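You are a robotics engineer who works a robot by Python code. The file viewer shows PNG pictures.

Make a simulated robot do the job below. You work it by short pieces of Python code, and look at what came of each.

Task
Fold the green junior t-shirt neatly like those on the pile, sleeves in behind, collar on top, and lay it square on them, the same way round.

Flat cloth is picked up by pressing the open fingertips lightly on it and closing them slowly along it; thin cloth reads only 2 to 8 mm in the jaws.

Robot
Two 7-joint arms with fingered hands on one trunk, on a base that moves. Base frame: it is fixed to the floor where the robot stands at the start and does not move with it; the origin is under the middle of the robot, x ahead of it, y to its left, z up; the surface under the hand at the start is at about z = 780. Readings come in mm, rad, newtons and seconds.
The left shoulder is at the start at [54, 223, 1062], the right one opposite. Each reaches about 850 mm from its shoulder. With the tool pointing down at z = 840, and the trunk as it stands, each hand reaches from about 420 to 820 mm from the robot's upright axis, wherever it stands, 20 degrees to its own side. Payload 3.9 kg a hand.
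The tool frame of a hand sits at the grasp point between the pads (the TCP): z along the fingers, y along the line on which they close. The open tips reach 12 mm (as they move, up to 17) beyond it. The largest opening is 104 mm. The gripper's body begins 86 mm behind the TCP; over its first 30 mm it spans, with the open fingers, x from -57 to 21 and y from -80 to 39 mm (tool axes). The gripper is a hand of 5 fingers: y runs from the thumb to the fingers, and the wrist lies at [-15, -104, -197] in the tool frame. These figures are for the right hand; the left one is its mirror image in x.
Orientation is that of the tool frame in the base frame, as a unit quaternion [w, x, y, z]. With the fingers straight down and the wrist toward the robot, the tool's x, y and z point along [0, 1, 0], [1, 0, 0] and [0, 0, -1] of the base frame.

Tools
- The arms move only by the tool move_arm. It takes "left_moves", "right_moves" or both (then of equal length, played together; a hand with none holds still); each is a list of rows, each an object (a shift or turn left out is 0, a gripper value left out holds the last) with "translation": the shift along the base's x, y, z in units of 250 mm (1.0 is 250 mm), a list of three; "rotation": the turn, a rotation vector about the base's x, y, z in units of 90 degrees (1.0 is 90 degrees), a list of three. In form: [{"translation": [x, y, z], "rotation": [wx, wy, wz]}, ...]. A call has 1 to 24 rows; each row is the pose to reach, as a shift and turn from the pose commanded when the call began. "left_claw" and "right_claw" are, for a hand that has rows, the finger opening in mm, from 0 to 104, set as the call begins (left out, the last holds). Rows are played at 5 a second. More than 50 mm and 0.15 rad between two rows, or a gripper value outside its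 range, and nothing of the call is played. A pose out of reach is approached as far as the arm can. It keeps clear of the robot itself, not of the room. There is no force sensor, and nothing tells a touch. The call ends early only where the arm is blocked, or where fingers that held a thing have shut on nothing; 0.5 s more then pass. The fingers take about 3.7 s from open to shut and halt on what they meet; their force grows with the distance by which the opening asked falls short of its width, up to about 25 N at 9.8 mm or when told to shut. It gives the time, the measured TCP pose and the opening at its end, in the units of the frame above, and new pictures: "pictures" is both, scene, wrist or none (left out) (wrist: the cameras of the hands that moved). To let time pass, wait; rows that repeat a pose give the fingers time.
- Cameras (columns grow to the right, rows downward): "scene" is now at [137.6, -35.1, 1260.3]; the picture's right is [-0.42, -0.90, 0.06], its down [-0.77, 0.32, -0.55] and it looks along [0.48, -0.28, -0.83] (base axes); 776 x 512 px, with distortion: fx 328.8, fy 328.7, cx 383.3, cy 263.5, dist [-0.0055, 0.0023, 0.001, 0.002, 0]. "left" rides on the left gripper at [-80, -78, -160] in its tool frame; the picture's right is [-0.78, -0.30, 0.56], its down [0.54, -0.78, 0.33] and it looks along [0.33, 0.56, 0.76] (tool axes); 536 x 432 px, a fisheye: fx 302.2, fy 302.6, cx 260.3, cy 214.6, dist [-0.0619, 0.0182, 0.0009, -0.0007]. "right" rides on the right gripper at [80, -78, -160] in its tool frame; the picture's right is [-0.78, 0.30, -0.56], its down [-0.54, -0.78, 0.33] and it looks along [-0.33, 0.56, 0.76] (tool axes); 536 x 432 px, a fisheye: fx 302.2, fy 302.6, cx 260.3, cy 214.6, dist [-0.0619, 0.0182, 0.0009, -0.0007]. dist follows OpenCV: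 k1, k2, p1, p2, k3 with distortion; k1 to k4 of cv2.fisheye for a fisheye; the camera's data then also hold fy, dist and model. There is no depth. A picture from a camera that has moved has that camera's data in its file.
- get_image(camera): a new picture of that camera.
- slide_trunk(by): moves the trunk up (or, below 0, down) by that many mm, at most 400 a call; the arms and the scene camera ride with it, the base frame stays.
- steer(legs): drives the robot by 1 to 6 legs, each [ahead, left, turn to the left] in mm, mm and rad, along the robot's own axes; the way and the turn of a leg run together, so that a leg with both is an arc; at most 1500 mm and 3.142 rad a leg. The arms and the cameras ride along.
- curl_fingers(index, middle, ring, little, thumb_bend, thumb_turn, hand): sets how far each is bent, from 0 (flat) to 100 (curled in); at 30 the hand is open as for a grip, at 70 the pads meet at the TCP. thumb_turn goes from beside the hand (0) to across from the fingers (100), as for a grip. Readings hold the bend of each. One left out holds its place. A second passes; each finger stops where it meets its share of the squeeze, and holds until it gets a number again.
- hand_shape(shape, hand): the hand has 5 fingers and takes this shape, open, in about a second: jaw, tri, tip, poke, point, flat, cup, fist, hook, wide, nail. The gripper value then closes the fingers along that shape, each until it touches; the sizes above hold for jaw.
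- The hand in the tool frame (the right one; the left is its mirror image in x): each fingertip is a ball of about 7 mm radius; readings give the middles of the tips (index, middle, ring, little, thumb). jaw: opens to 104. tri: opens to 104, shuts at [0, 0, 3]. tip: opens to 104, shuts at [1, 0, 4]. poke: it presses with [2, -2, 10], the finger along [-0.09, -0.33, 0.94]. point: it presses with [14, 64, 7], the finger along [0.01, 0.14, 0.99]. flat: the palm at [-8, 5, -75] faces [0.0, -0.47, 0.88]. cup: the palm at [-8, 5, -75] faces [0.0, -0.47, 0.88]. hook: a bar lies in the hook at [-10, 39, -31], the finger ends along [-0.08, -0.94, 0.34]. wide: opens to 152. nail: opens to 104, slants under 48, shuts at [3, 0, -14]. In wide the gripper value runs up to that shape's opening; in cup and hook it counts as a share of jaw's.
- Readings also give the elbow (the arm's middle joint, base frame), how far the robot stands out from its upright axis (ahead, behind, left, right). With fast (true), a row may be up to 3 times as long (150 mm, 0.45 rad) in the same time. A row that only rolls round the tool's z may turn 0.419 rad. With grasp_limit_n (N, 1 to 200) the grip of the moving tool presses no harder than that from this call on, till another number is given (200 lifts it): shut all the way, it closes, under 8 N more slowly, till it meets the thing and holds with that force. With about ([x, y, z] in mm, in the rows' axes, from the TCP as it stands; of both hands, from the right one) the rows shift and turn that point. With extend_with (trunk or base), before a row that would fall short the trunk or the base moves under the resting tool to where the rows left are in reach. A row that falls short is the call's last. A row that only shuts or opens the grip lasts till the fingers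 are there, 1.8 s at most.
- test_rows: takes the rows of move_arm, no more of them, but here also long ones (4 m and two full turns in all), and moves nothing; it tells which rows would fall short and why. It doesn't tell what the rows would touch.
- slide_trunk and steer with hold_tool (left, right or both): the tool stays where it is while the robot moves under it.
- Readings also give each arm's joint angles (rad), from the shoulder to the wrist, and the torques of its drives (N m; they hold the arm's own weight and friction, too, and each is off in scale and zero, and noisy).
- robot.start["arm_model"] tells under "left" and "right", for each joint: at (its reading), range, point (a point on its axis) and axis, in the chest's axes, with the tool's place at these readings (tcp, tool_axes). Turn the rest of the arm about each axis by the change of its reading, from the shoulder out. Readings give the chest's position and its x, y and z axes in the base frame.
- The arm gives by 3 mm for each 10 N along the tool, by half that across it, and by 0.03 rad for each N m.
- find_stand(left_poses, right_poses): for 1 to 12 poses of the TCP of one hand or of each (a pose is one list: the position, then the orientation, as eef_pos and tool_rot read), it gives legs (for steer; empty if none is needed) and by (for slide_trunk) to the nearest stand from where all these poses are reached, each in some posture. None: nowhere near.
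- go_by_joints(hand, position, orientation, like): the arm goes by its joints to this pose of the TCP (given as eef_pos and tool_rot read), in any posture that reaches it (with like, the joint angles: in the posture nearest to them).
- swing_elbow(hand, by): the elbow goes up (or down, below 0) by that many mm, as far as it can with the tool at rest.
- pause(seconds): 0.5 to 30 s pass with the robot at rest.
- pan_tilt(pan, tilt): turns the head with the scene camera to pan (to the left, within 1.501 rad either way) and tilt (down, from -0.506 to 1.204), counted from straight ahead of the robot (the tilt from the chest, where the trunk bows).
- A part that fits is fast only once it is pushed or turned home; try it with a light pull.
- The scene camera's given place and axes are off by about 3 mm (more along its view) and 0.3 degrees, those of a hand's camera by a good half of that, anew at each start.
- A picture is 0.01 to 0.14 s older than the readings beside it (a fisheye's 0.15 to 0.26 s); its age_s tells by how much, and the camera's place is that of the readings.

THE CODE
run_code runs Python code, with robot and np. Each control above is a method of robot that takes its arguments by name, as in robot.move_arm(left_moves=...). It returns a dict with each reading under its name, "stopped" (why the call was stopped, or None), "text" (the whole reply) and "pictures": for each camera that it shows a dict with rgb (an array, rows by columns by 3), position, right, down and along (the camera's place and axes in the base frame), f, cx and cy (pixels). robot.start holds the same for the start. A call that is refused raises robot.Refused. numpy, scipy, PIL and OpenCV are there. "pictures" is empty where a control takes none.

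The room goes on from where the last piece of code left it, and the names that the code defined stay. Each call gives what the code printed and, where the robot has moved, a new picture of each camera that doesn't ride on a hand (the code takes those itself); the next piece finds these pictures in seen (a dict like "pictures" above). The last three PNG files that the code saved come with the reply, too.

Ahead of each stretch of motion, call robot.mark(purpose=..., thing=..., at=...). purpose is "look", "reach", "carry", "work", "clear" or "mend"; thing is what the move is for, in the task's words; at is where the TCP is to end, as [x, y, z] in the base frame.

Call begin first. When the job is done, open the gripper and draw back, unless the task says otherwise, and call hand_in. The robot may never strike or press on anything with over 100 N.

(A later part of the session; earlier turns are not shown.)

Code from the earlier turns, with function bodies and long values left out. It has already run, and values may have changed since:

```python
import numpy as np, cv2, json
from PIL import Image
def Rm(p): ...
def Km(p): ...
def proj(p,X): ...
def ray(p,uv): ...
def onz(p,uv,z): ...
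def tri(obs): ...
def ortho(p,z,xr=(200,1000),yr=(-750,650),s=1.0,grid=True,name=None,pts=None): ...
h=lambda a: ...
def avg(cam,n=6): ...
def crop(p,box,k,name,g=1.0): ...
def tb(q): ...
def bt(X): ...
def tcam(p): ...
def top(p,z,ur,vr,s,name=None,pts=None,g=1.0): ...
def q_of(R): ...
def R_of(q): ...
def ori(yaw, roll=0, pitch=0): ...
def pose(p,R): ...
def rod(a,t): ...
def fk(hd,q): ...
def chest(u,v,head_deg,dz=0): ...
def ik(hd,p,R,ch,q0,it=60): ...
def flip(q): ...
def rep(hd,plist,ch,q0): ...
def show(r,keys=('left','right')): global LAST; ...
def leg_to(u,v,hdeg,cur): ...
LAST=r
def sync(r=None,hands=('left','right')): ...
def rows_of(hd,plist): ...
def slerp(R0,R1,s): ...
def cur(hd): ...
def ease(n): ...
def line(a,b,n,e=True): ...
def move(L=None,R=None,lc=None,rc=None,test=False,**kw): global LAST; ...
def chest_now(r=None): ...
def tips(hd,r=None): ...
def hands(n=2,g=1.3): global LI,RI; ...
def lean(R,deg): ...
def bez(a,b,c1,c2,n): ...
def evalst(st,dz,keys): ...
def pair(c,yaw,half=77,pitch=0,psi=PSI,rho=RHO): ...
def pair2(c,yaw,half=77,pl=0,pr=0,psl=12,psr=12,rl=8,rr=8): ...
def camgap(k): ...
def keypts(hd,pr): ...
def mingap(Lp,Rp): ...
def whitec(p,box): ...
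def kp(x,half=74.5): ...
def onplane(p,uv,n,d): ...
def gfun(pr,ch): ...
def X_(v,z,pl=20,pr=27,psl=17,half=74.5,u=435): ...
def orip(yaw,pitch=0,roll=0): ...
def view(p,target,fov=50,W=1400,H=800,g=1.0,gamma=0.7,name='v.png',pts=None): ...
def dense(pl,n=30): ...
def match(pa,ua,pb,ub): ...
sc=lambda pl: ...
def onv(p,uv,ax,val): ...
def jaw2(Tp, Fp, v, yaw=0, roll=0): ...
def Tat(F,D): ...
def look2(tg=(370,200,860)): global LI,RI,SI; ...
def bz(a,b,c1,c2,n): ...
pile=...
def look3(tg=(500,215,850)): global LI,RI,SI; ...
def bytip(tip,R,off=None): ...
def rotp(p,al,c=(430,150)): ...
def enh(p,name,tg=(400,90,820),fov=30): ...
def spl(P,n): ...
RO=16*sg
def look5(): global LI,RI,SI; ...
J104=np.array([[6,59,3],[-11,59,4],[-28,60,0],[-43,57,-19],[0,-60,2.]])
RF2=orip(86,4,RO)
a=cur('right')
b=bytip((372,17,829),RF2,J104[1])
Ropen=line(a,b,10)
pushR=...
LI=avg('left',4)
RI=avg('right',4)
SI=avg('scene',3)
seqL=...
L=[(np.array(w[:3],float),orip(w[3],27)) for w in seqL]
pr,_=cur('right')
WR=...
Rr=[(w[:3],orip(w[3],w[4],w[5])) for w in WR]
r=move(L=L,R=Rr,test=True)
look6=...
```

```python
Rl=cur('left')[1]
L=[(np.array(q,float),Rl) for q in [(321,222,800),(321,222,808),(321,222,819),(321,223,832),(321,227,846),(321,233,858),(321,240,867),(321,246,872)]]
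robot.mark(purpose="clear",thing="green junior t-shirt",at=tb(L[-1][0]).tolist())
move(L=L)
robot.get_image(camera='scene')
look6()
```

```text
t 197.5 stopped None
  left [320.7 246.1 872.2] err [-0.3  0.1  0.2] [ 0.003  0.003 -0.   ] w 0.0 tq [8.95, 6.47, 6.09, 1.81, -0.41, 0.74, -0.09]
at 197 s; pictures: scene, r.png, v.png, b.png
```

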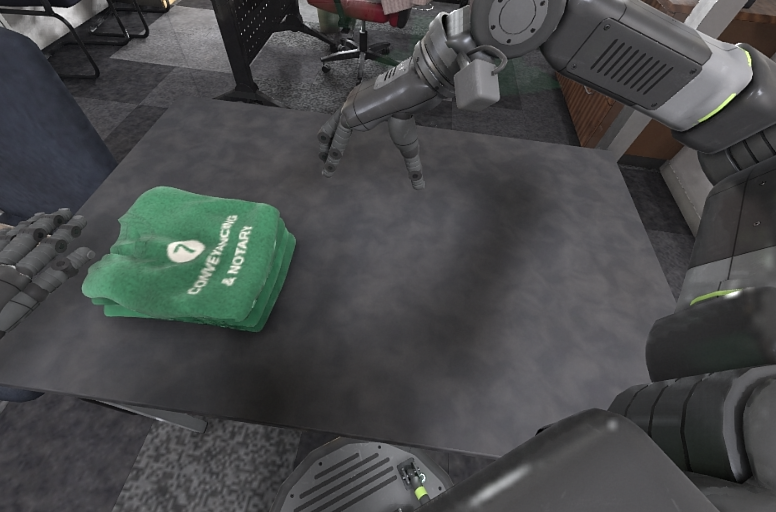

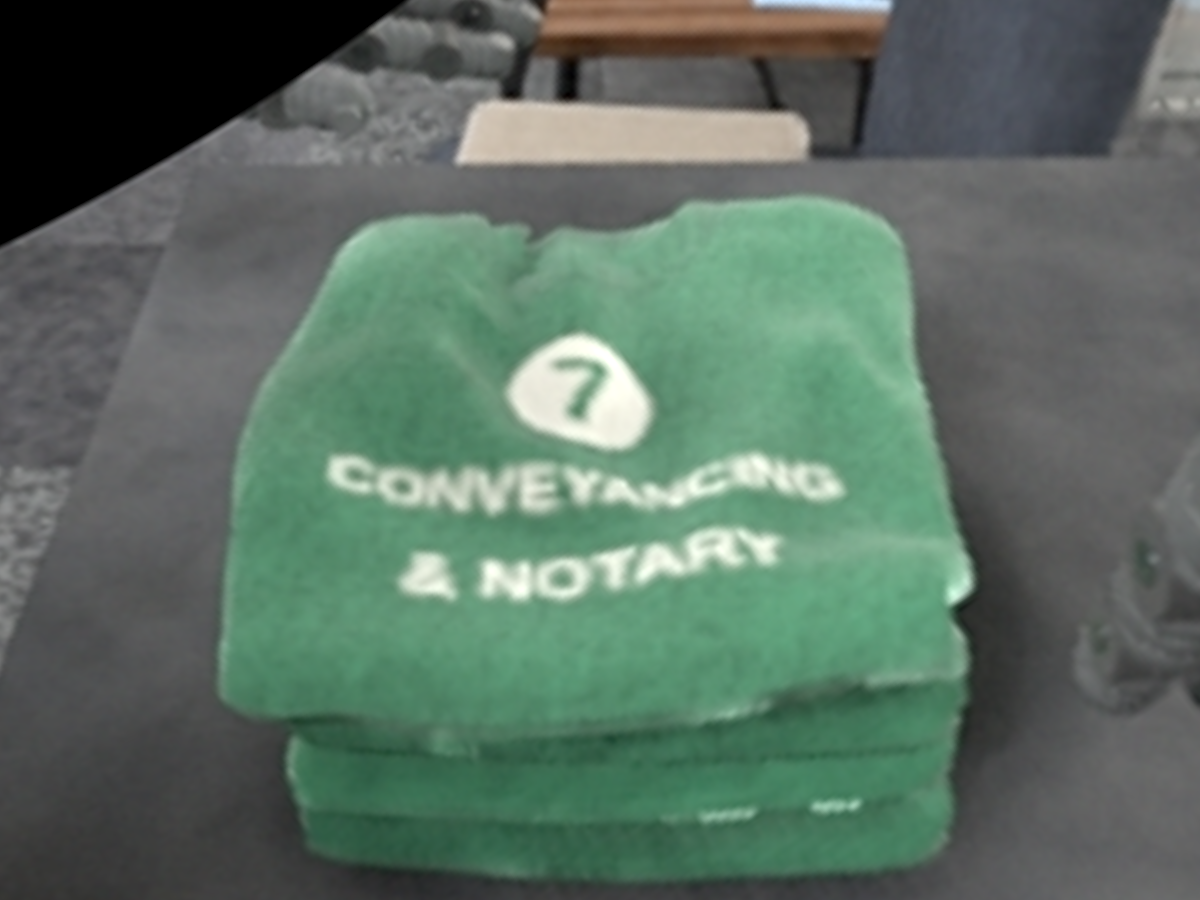

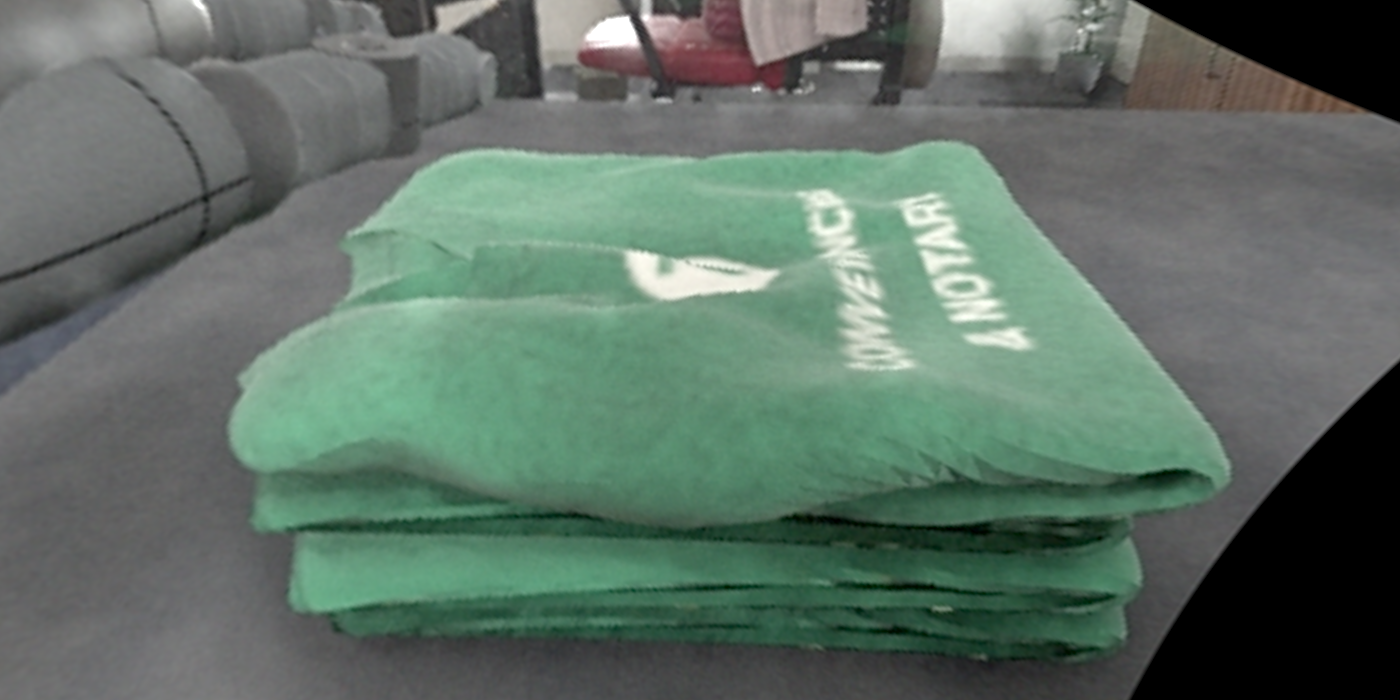

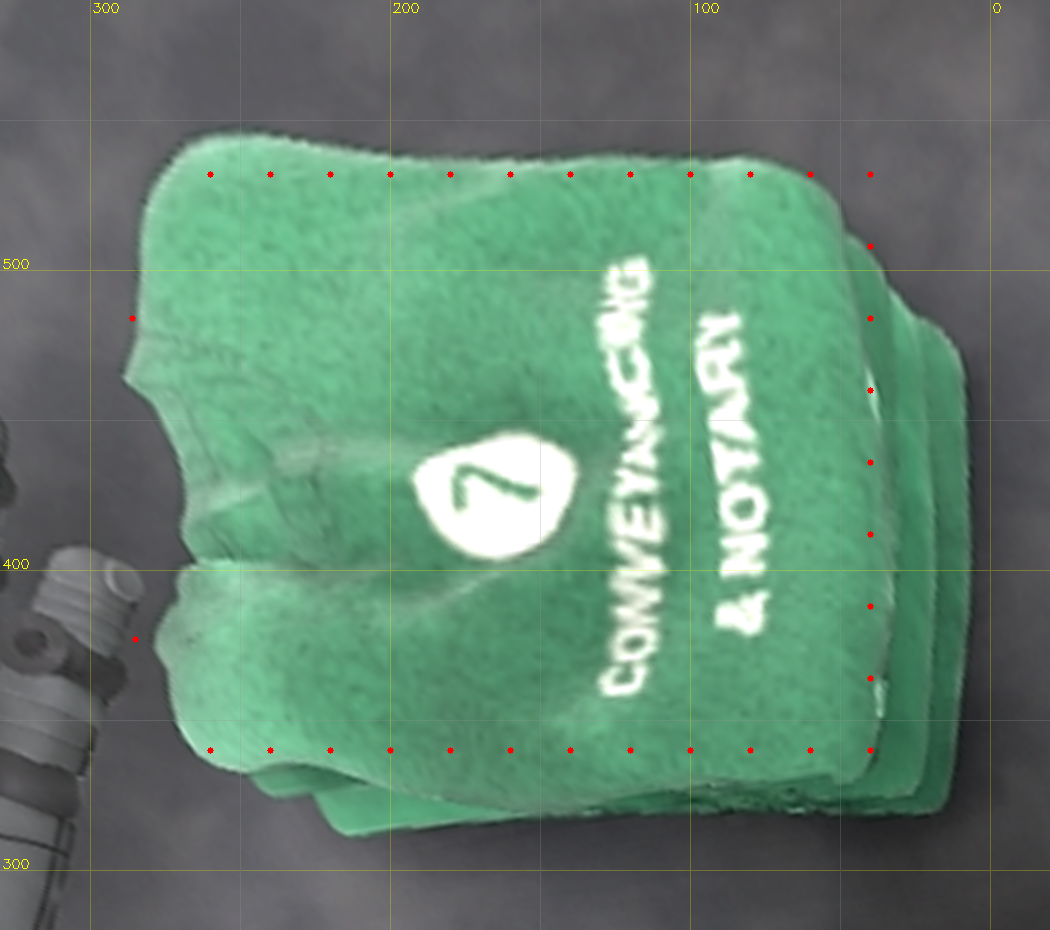

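```python
LI=avg('left',6);RI=avg('right',6);SI=avg('scene',6)
VL=view(LI,(400,160,850),fov=80,g=1.5,name='v.png',H=700)
VR=view(RI,(432,150,845),fov=48,g=1.3,gamma=0.8,W=1200,H=900,name='r.png')
VS=view(SI,(432,150,840),fov=42,g=1.3,gamma=0.8,W=1400,H=1000,name='s.png')
print(bt(LI['position']),bt(RI['position']))
top(RI,852,(280,590),(-20,330),3,'a.png',pts=np.array(pile)+[3,0,0],g=1.3)
def sil(vc,uv,ax,vals):
    d=bt(ray(vc,uv)[0]);o=bt(vc['position']); return [(o+d*(x-o[ax])/d[ax]).round(0).tolist() for x in vals]
for uv in [(470,150),(640,156),(790,148),(950,142)]: print('far crest',uv,sil(VL,uv,0,(505,520)))
for uv in [(450,298),(620,306),(560,243),(950,372)]: print('near crest',uv,sil(VL,uv,0,(375,390,430)))
for uv in [(805,197),(430,215)]: print('collar end crest',uv,sil(VR,uv,1,(250,265,280)))
for uv in [(905,250),(915,340),(935,450),(972,580),(965,660)]: print('far edge',uv,sil(VR,uv,2,(845,860)))
for uv in [(345,245),(290,345),(245,430),(228,560),(220,690)]: print('near edge',uv,sil(VR,uv,2,(845,855,865)))
for uv in [(250,468),(400,472),(560,508),(690,527),(830,510)]: print('near edge L',uv,sil(VL,uv,2,(840,845,850,855)))
```

```text
[187.80190787 151.53766331 978.7       ] [ 425.08826984 -171.62273405 1131.3       ]
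far crest (470, 150) [[505.0, 255.0, 876.0], [520.0, 260.0, 871.0]]
far crest (640, 156) [[505.0, 188.0, 874.0], [520.0, 189.0, 870.0]]
far crest (790, 148) [[505.0, 129.0, 878.0], [520.0, 128.0, 874.0]]
far crest (950, 142) [[505.0, 69.0, 882.0], [520.0, 65.0, 877.0]]
near crest (450, 298) [[375.0, 223.0, 879.0], [390.0, 229.0, 871.0], [430.0, 244.0, 850.0]]
near crest (620, 306) [[375.0, 179.0, 878.0], [390.0, 182.0, 870.0], [430.0, 188.0, 848.0]]
near crest (560, 243) [[375.0, 193.0, 895.0], [390.0, 197.0, 888.0], [430.0, 206.0, 870.0]]
near crest (950, 372) [[375.0, 93.0, 860.0], [390.0, 88.0, 850.0], [430.0, 76.0, 825.0]]
collar end crest (805, 197) [[508.0, 250.0, 877.0], [511.0, 265.0, 868.0], [514.0, 280.0, 858.0]]
collar end crest (430, 215) [[373.0, 250.0, 871.0], [371.0, 265.0, 862.0], [369.0, 280.0, 852.0]]
far edge (905, 250) [[551.0, 263.0, 845.0], [545.0, 240.0, 860.0]]
far edge (915, 340) [[544.0, 206.0, 845.0], [538.0, 186.0, 860.0]]
far edge (935, 450) [[539.0, 148.0, 845.0], [533.0, 131.0, 860.0]]
far edge (972, 580) [[538.0, 91.0, 845.0], [532.0, 78.0, 860.0]]
far edge (965, 660) [[529.0, 62.0, 845.0], [524.0, 50.0, 860.0]]
near edge (345, 245) [[336.0, 271.0, 845.0], [339.0, 255.0, 855.0], [342.0, 240.0, 865.0]]
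near edge (290, 345) [[325.0, 208.0, 845.0], [328.0, 194.0, 855.0], [332.0, 181.0, 865.0]]
near edge (245, 430) [[317.0, 162.0, 845.0], [321.0, 151.0, 855.0], [324.0, 139.0, 865.0]]
near edge (228, 560) [[322.0, 104.0, 845.0], [326.0, 94.0, 855.0], [329.0, 85.0, 865.0]]
near edge (220, 690) [[329.0, 56.0, 845.0], [332.0, 48.0, 855.0], [336.0, 40.0, 865.0]]
near edge L (250, 468) [[353.0, 275.0, 840.0], [347.0, 271.0, 845.0], [341.0, 266.0, 850.0], [335.0, 262.0, 855.0]]
near edge L (400, 472) [[353.0, 236.0, 840.0], [347.0, 233.0, 845.0], [341.0, 230.0, 850.0], [335.0, 227.0, 855.0]]
near edge L (560, 508) [[341.0, 192.0, 840.0], [335.0, 190.0, 845.0], [330.0, 189.0, 850.0], [324.0, 188.0, 855.0]]
near edge L (690, 527) [[335.0, 160.0, 840.0], [330.0, 160.0, 845.0], [325.0, 159.0, 850.0], [319.0, 159.0, 855.0]]
near edge L (830, 510) [[343.0, 126.0, 840.0], [337.0, 127.0, 845.0], [331.0, 128.0, 850.0], [326.0, 129.0, 855.0]]
at 197 s; pictures: r.png, s.png, a.png
```

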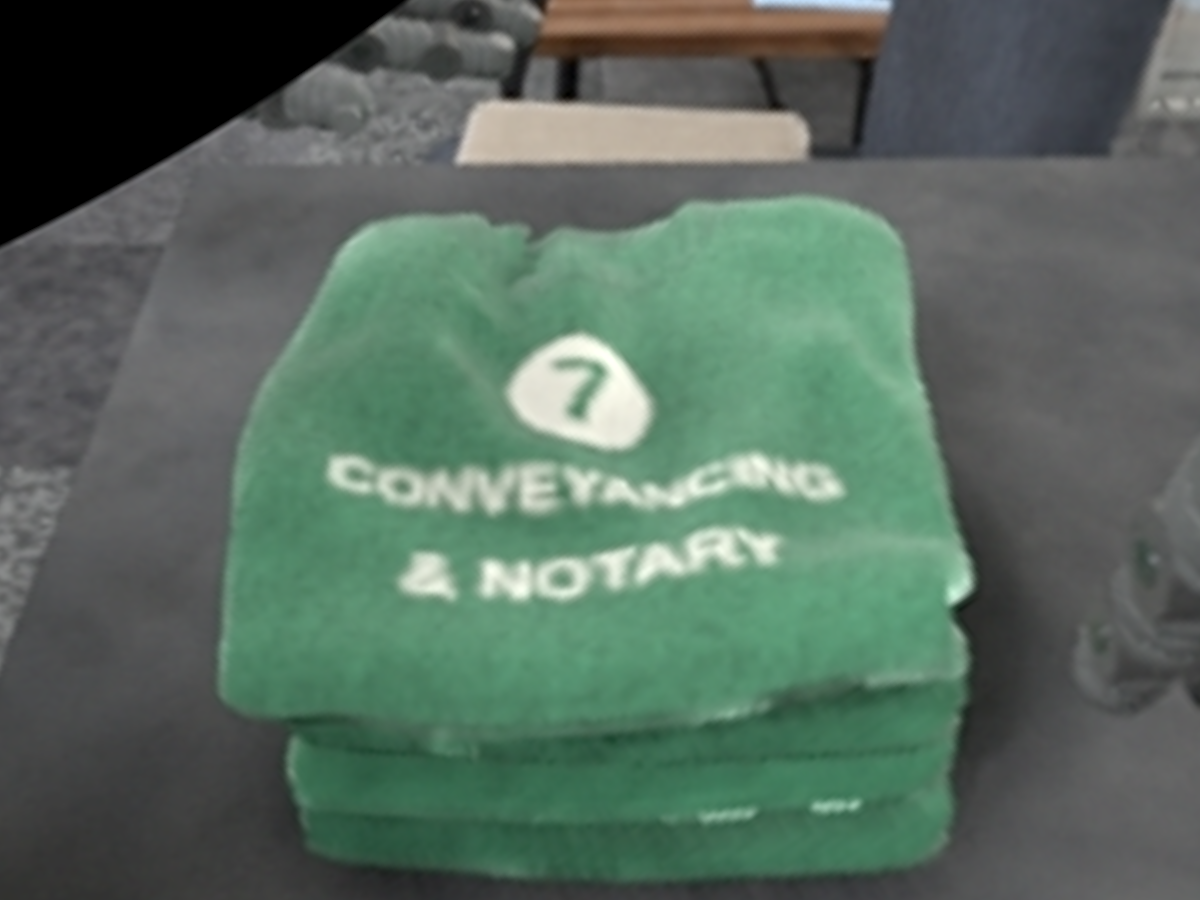

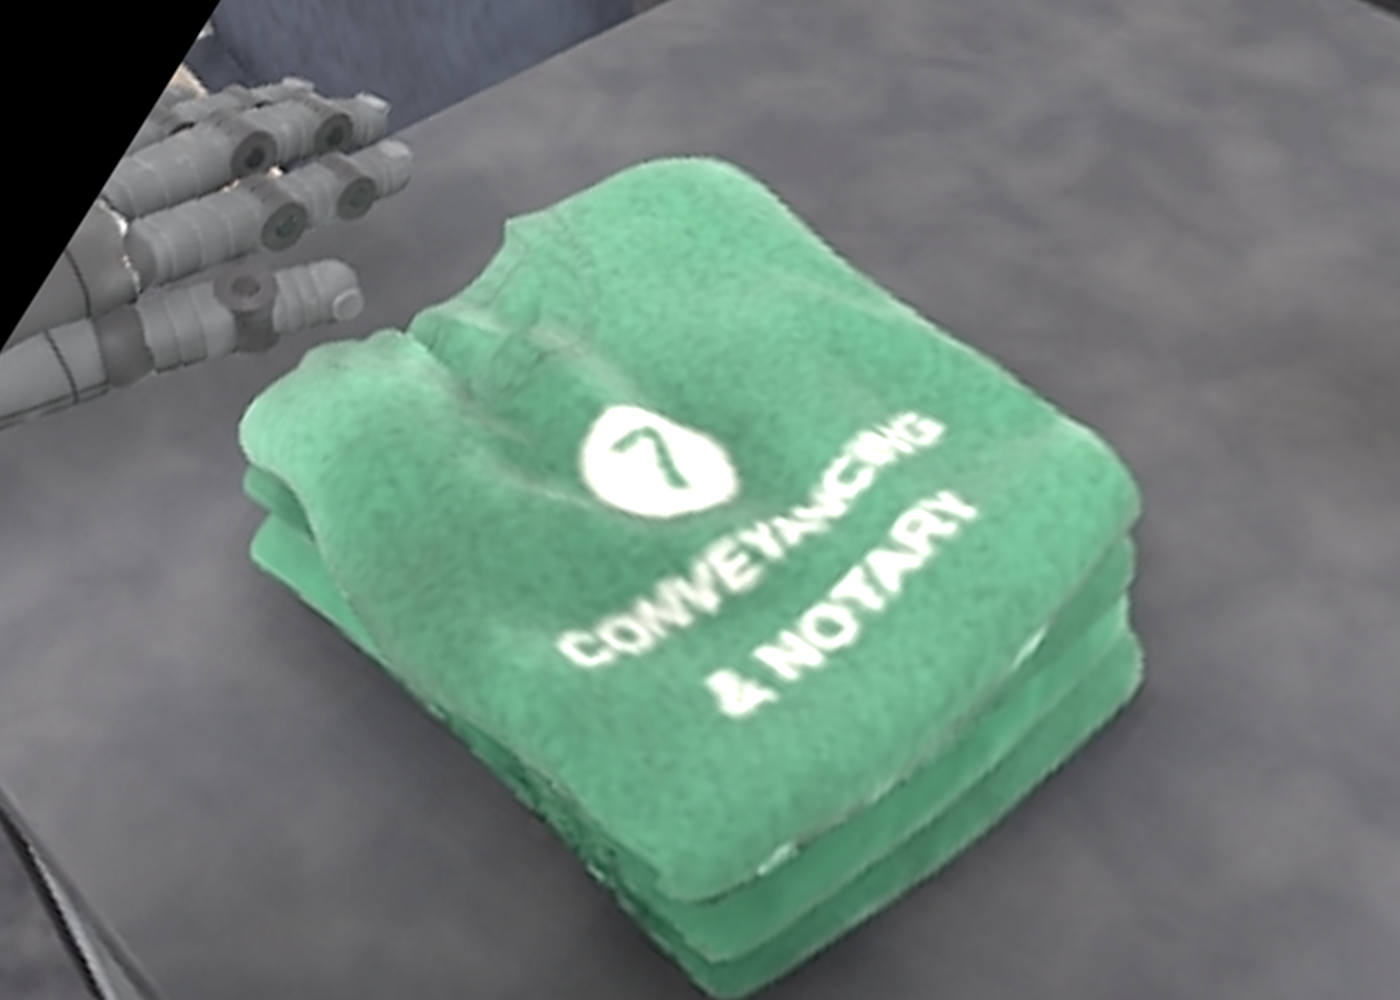

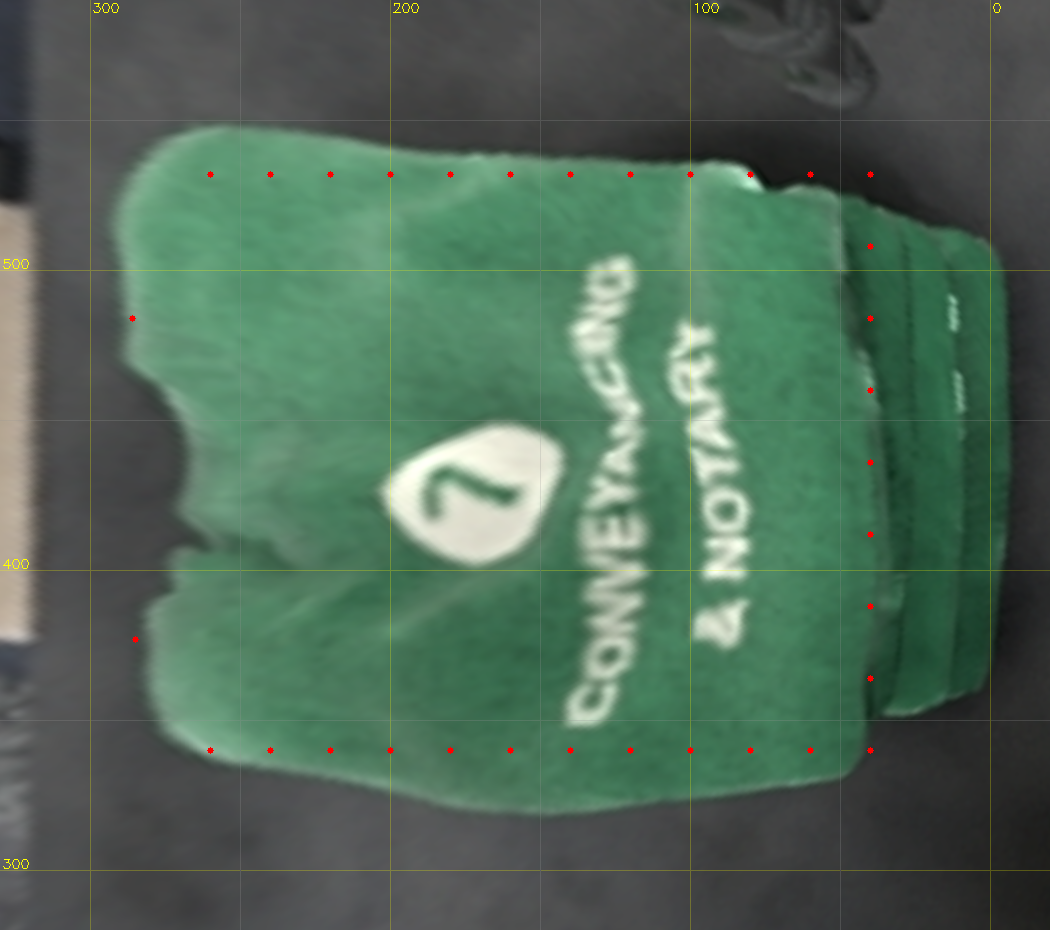

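```python
SI=avg('scene',16);RI=avg('right',16);LI=avg('left',8)
def enh2(p,name,tg,fov,W=1200,H=800,g=1.2):
    vc=view(p,tg,fov=fov,g=g,gamma=0.9,W=W,H=H,name=name)
    a=vc['rgb'].astype(np.float32); bl=cv2.GaussianBlur(a,(0,0),30)
    Image.fromarray(((a-bl)*2.0+bl).clip(0,255).astype(np.uint8)).save(name); return vc
C1=enh2(SI,'s.png',(420,245,860),19)
C2=enh2(RI,'r.png',(420,245,860),22,H=600)
C3=enh2(LI,'v.png',(410,245,860),36,g=1.7)
```

```text
at 197 s; pictures: s.png, r.png, v.png
```

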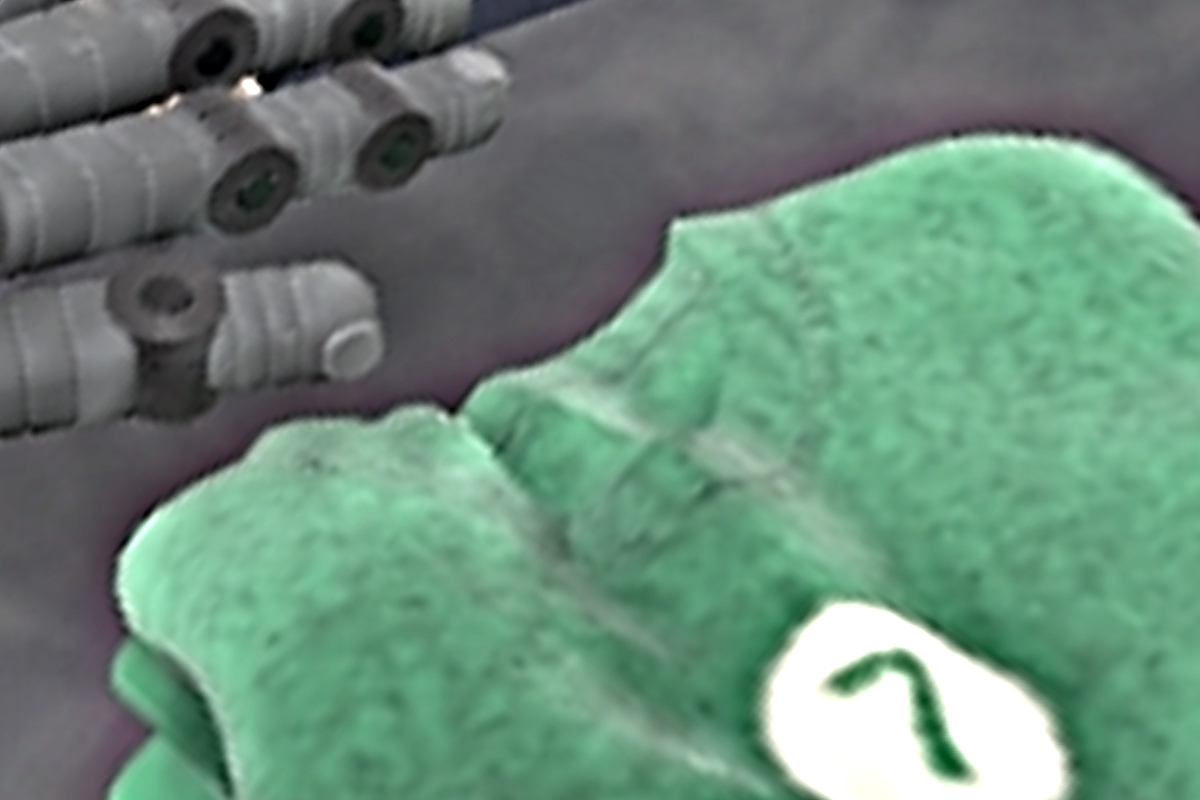

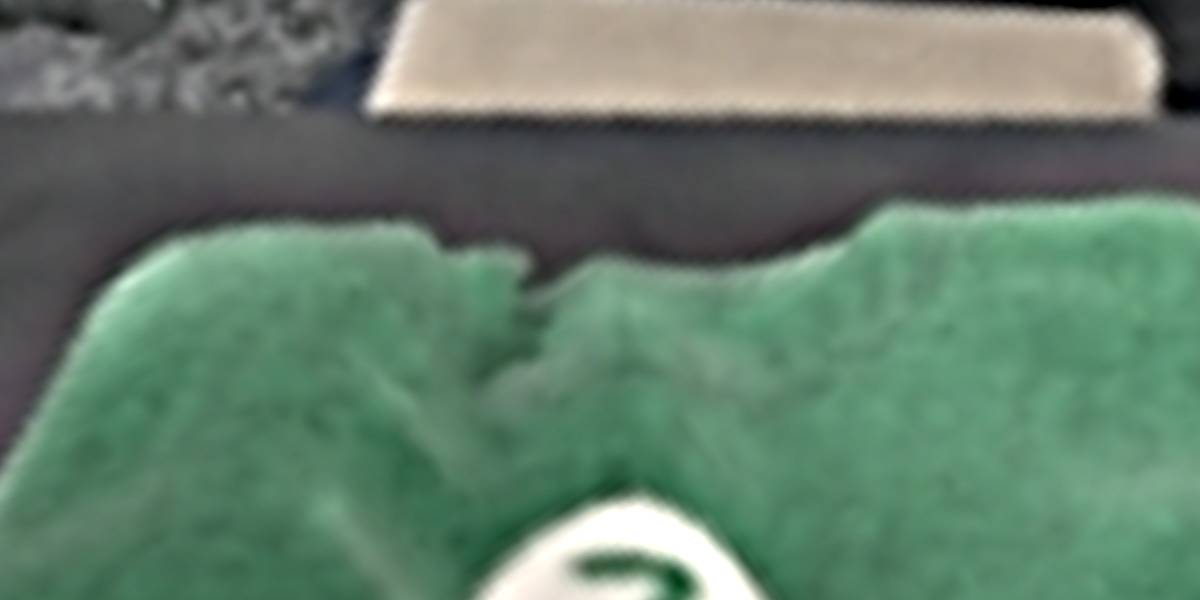

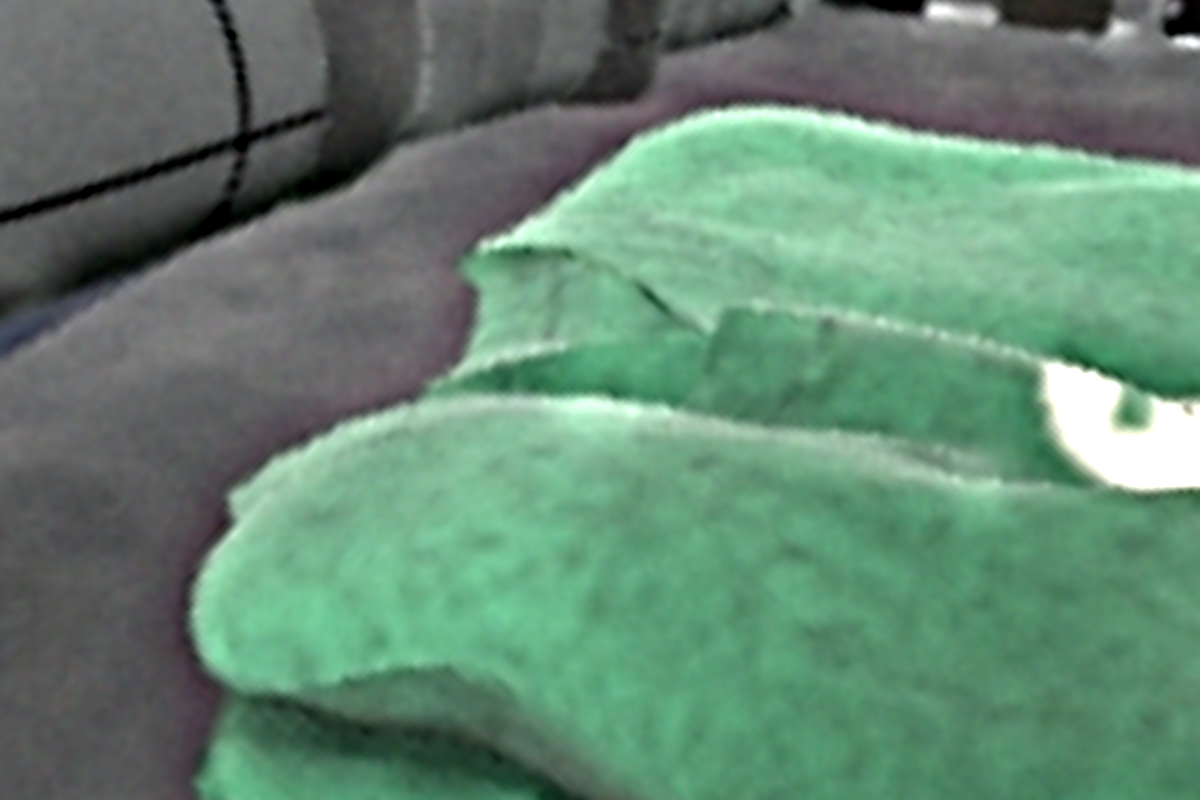

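```python
Rl=cur('left')[1]
L=[(np.array(q,float),Rl) for q in [(323,244,862),(326,242,848),(328,240,834),(328,240,823),(325,240,816),(321,240,810),(317,240,805),(314,240,801),(313,240,798)]]
W=spl([(313,240,798),(313,240,825),(311,248,865),(298,290,920),(280,340,955)],11)
L2=[(w,Rl) for w in W]
print(W.round(0))
r=move(L=L+L2,test=True)
if 'fall' not in r['text']:
    robot.mark(purpose="mend",thing="green junior t-shirt: smooth the collar open",at=tb(L[-1][0]).tolist())
    move(L=L)
    robot.mark(purpose="clear",thing="green junior t-shirt",at=tb(L2[-1][0]).tolist())
    move(L=L2)
    look6()
```

```text
[[313. 240. 809.]
 [313. 240. 824.]
 [313. 242. 843.]
 [311. 247. 863.]
 [308. 258. 884.]
 [304. 272. 902.]
 [299. 288. 918.]
 [293. 304. 931.]
 [288. 319. 941.]
 [283. 331. 949.]
 [280. 340. 955.]]
every row is in reach
left fingertips at the last pose, as now bent (base frame): [[272.0, 408.0, 1021.0], [274.0, 433.0, 1021.0], [258.0, 451.0, 1021.0], [227.0, 463.0, 1023.0], [237.0, 364.0, 1022.0]]
t 199.8 stopped None
  left [313.5 239.5 798.8] err [ 0.5 -0.5  0.8] [0.001 0.001 0.001] w 0.0 tq [7.85, 8.21, 4.91, 2.87, -0.32, 0.28, -0.12]
t 203.3 stopped None
  left [280.7 340.1 954.4] err [ 0.7  0.1 -0.6] [ 0.002  0.001 -0.002] w 95.8 tq [7.14, 6.63, 6.41, -0.12, -0.08, 1.15, -0.05]
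at 203 s; pictures: scene, r.png, v.png, b.png
```

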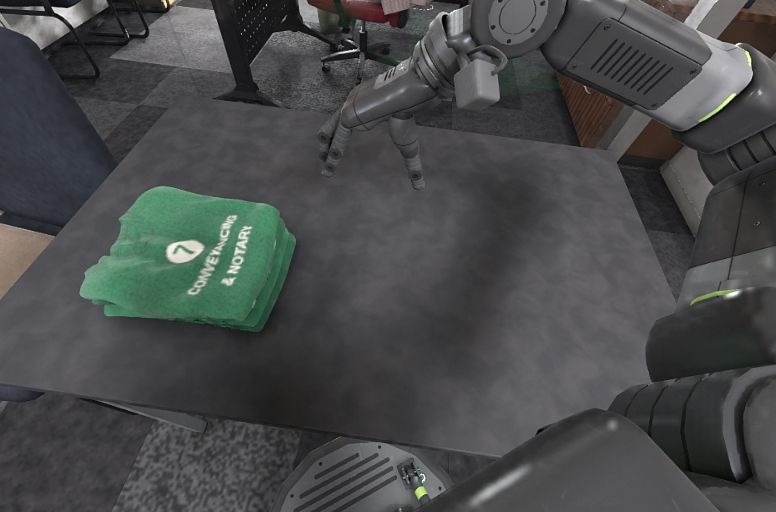

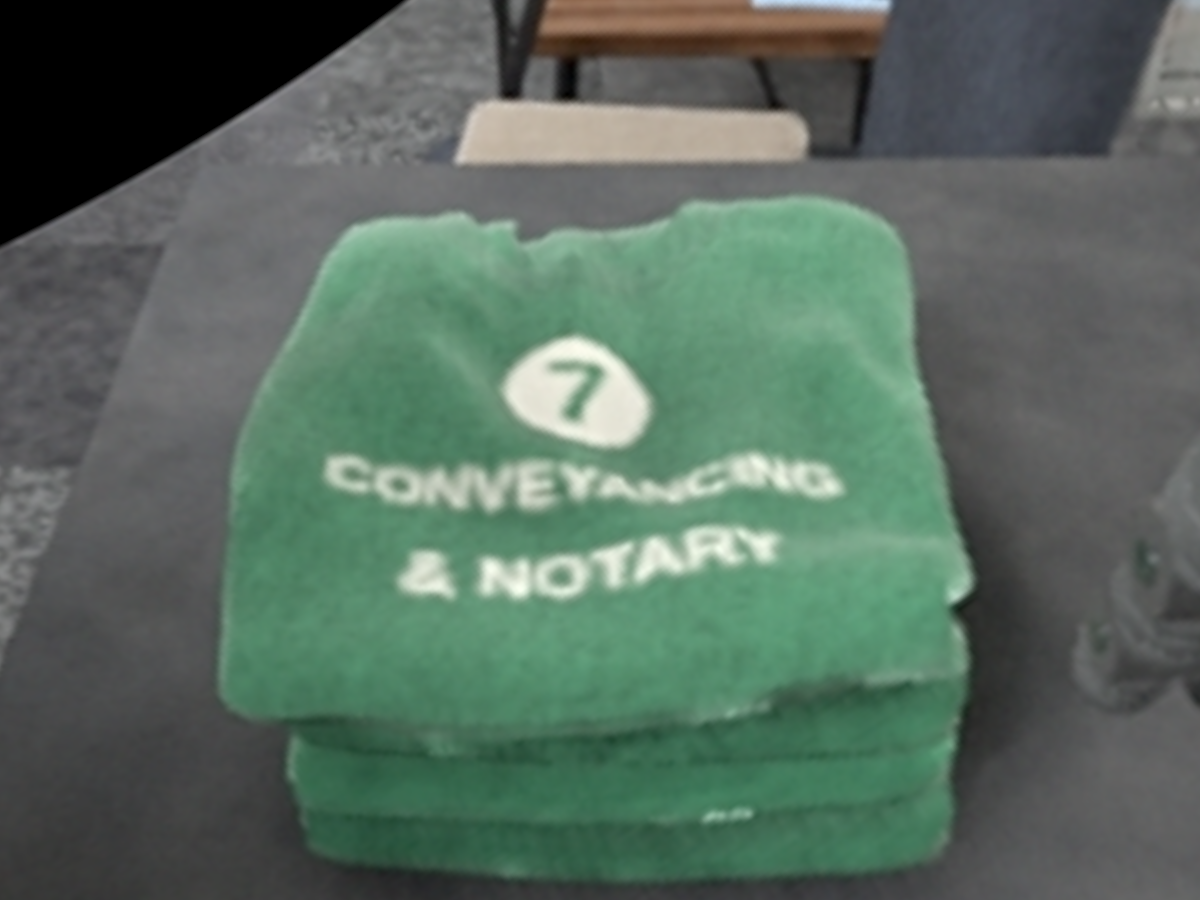

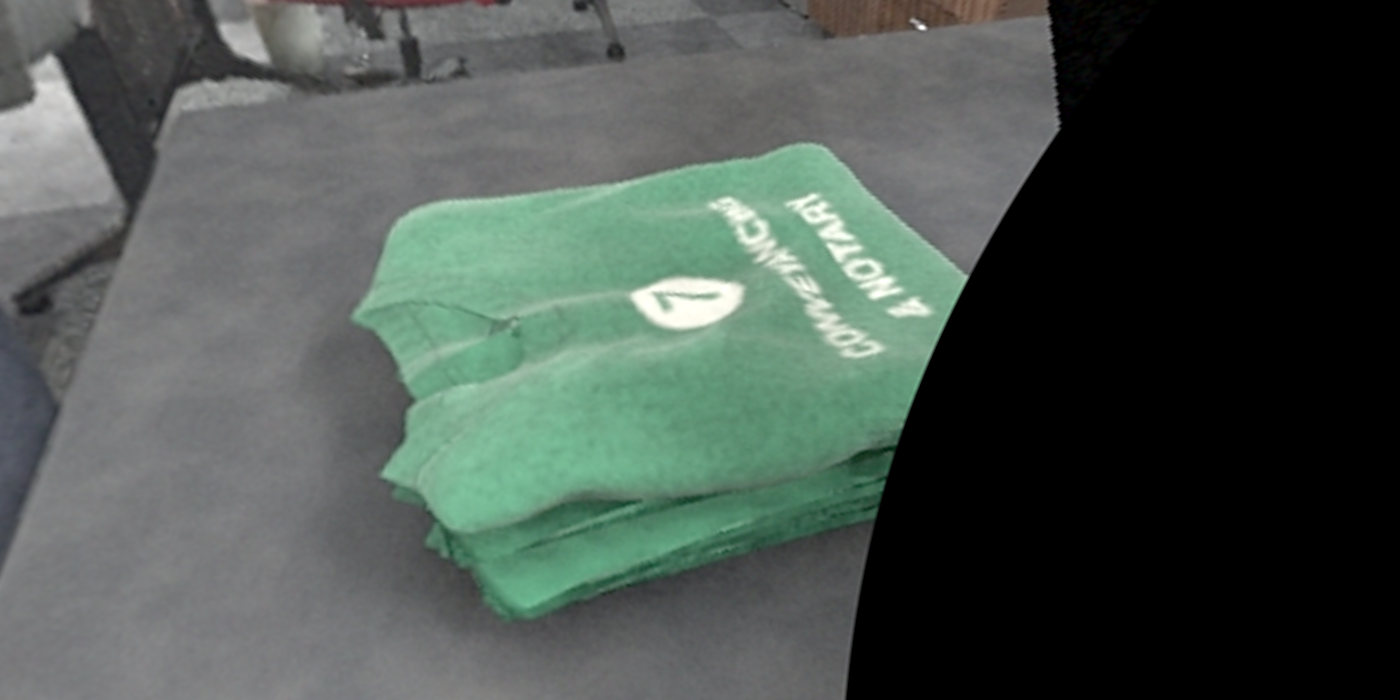

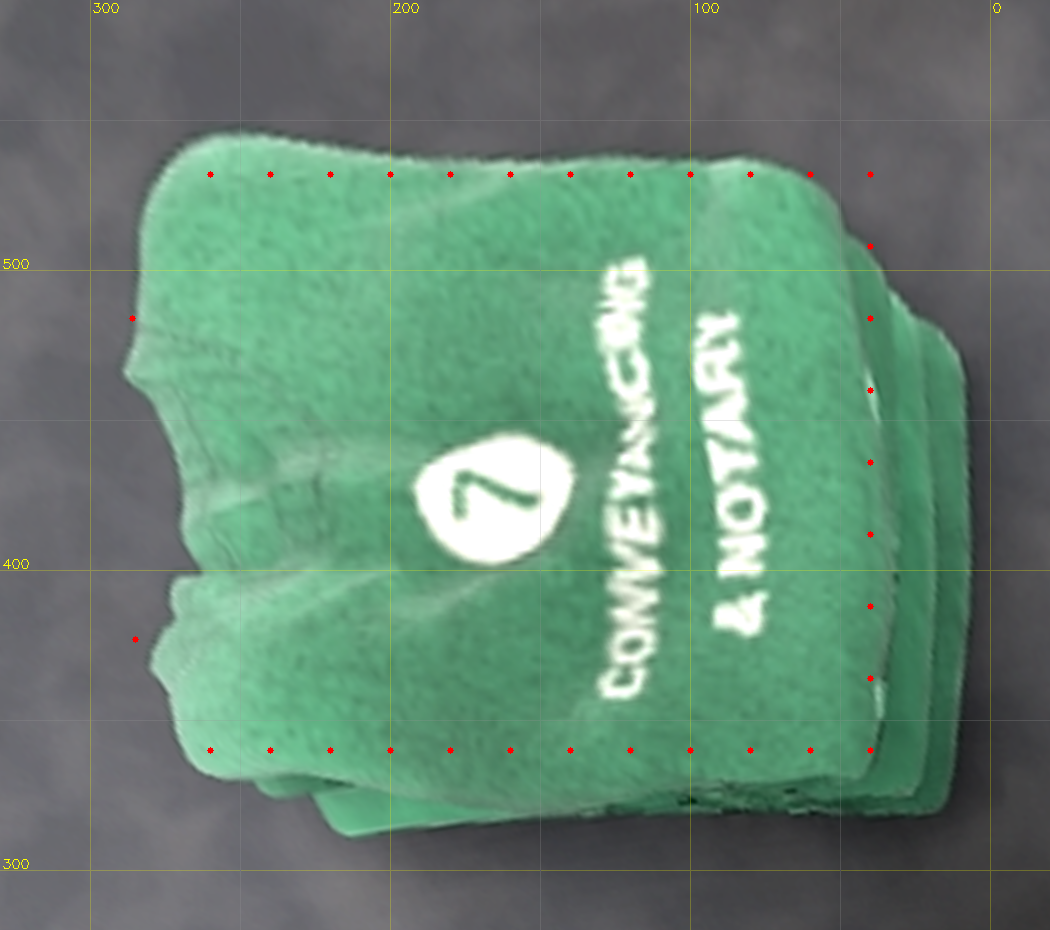

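Request:
hand_in()

```text
Handed in.
```

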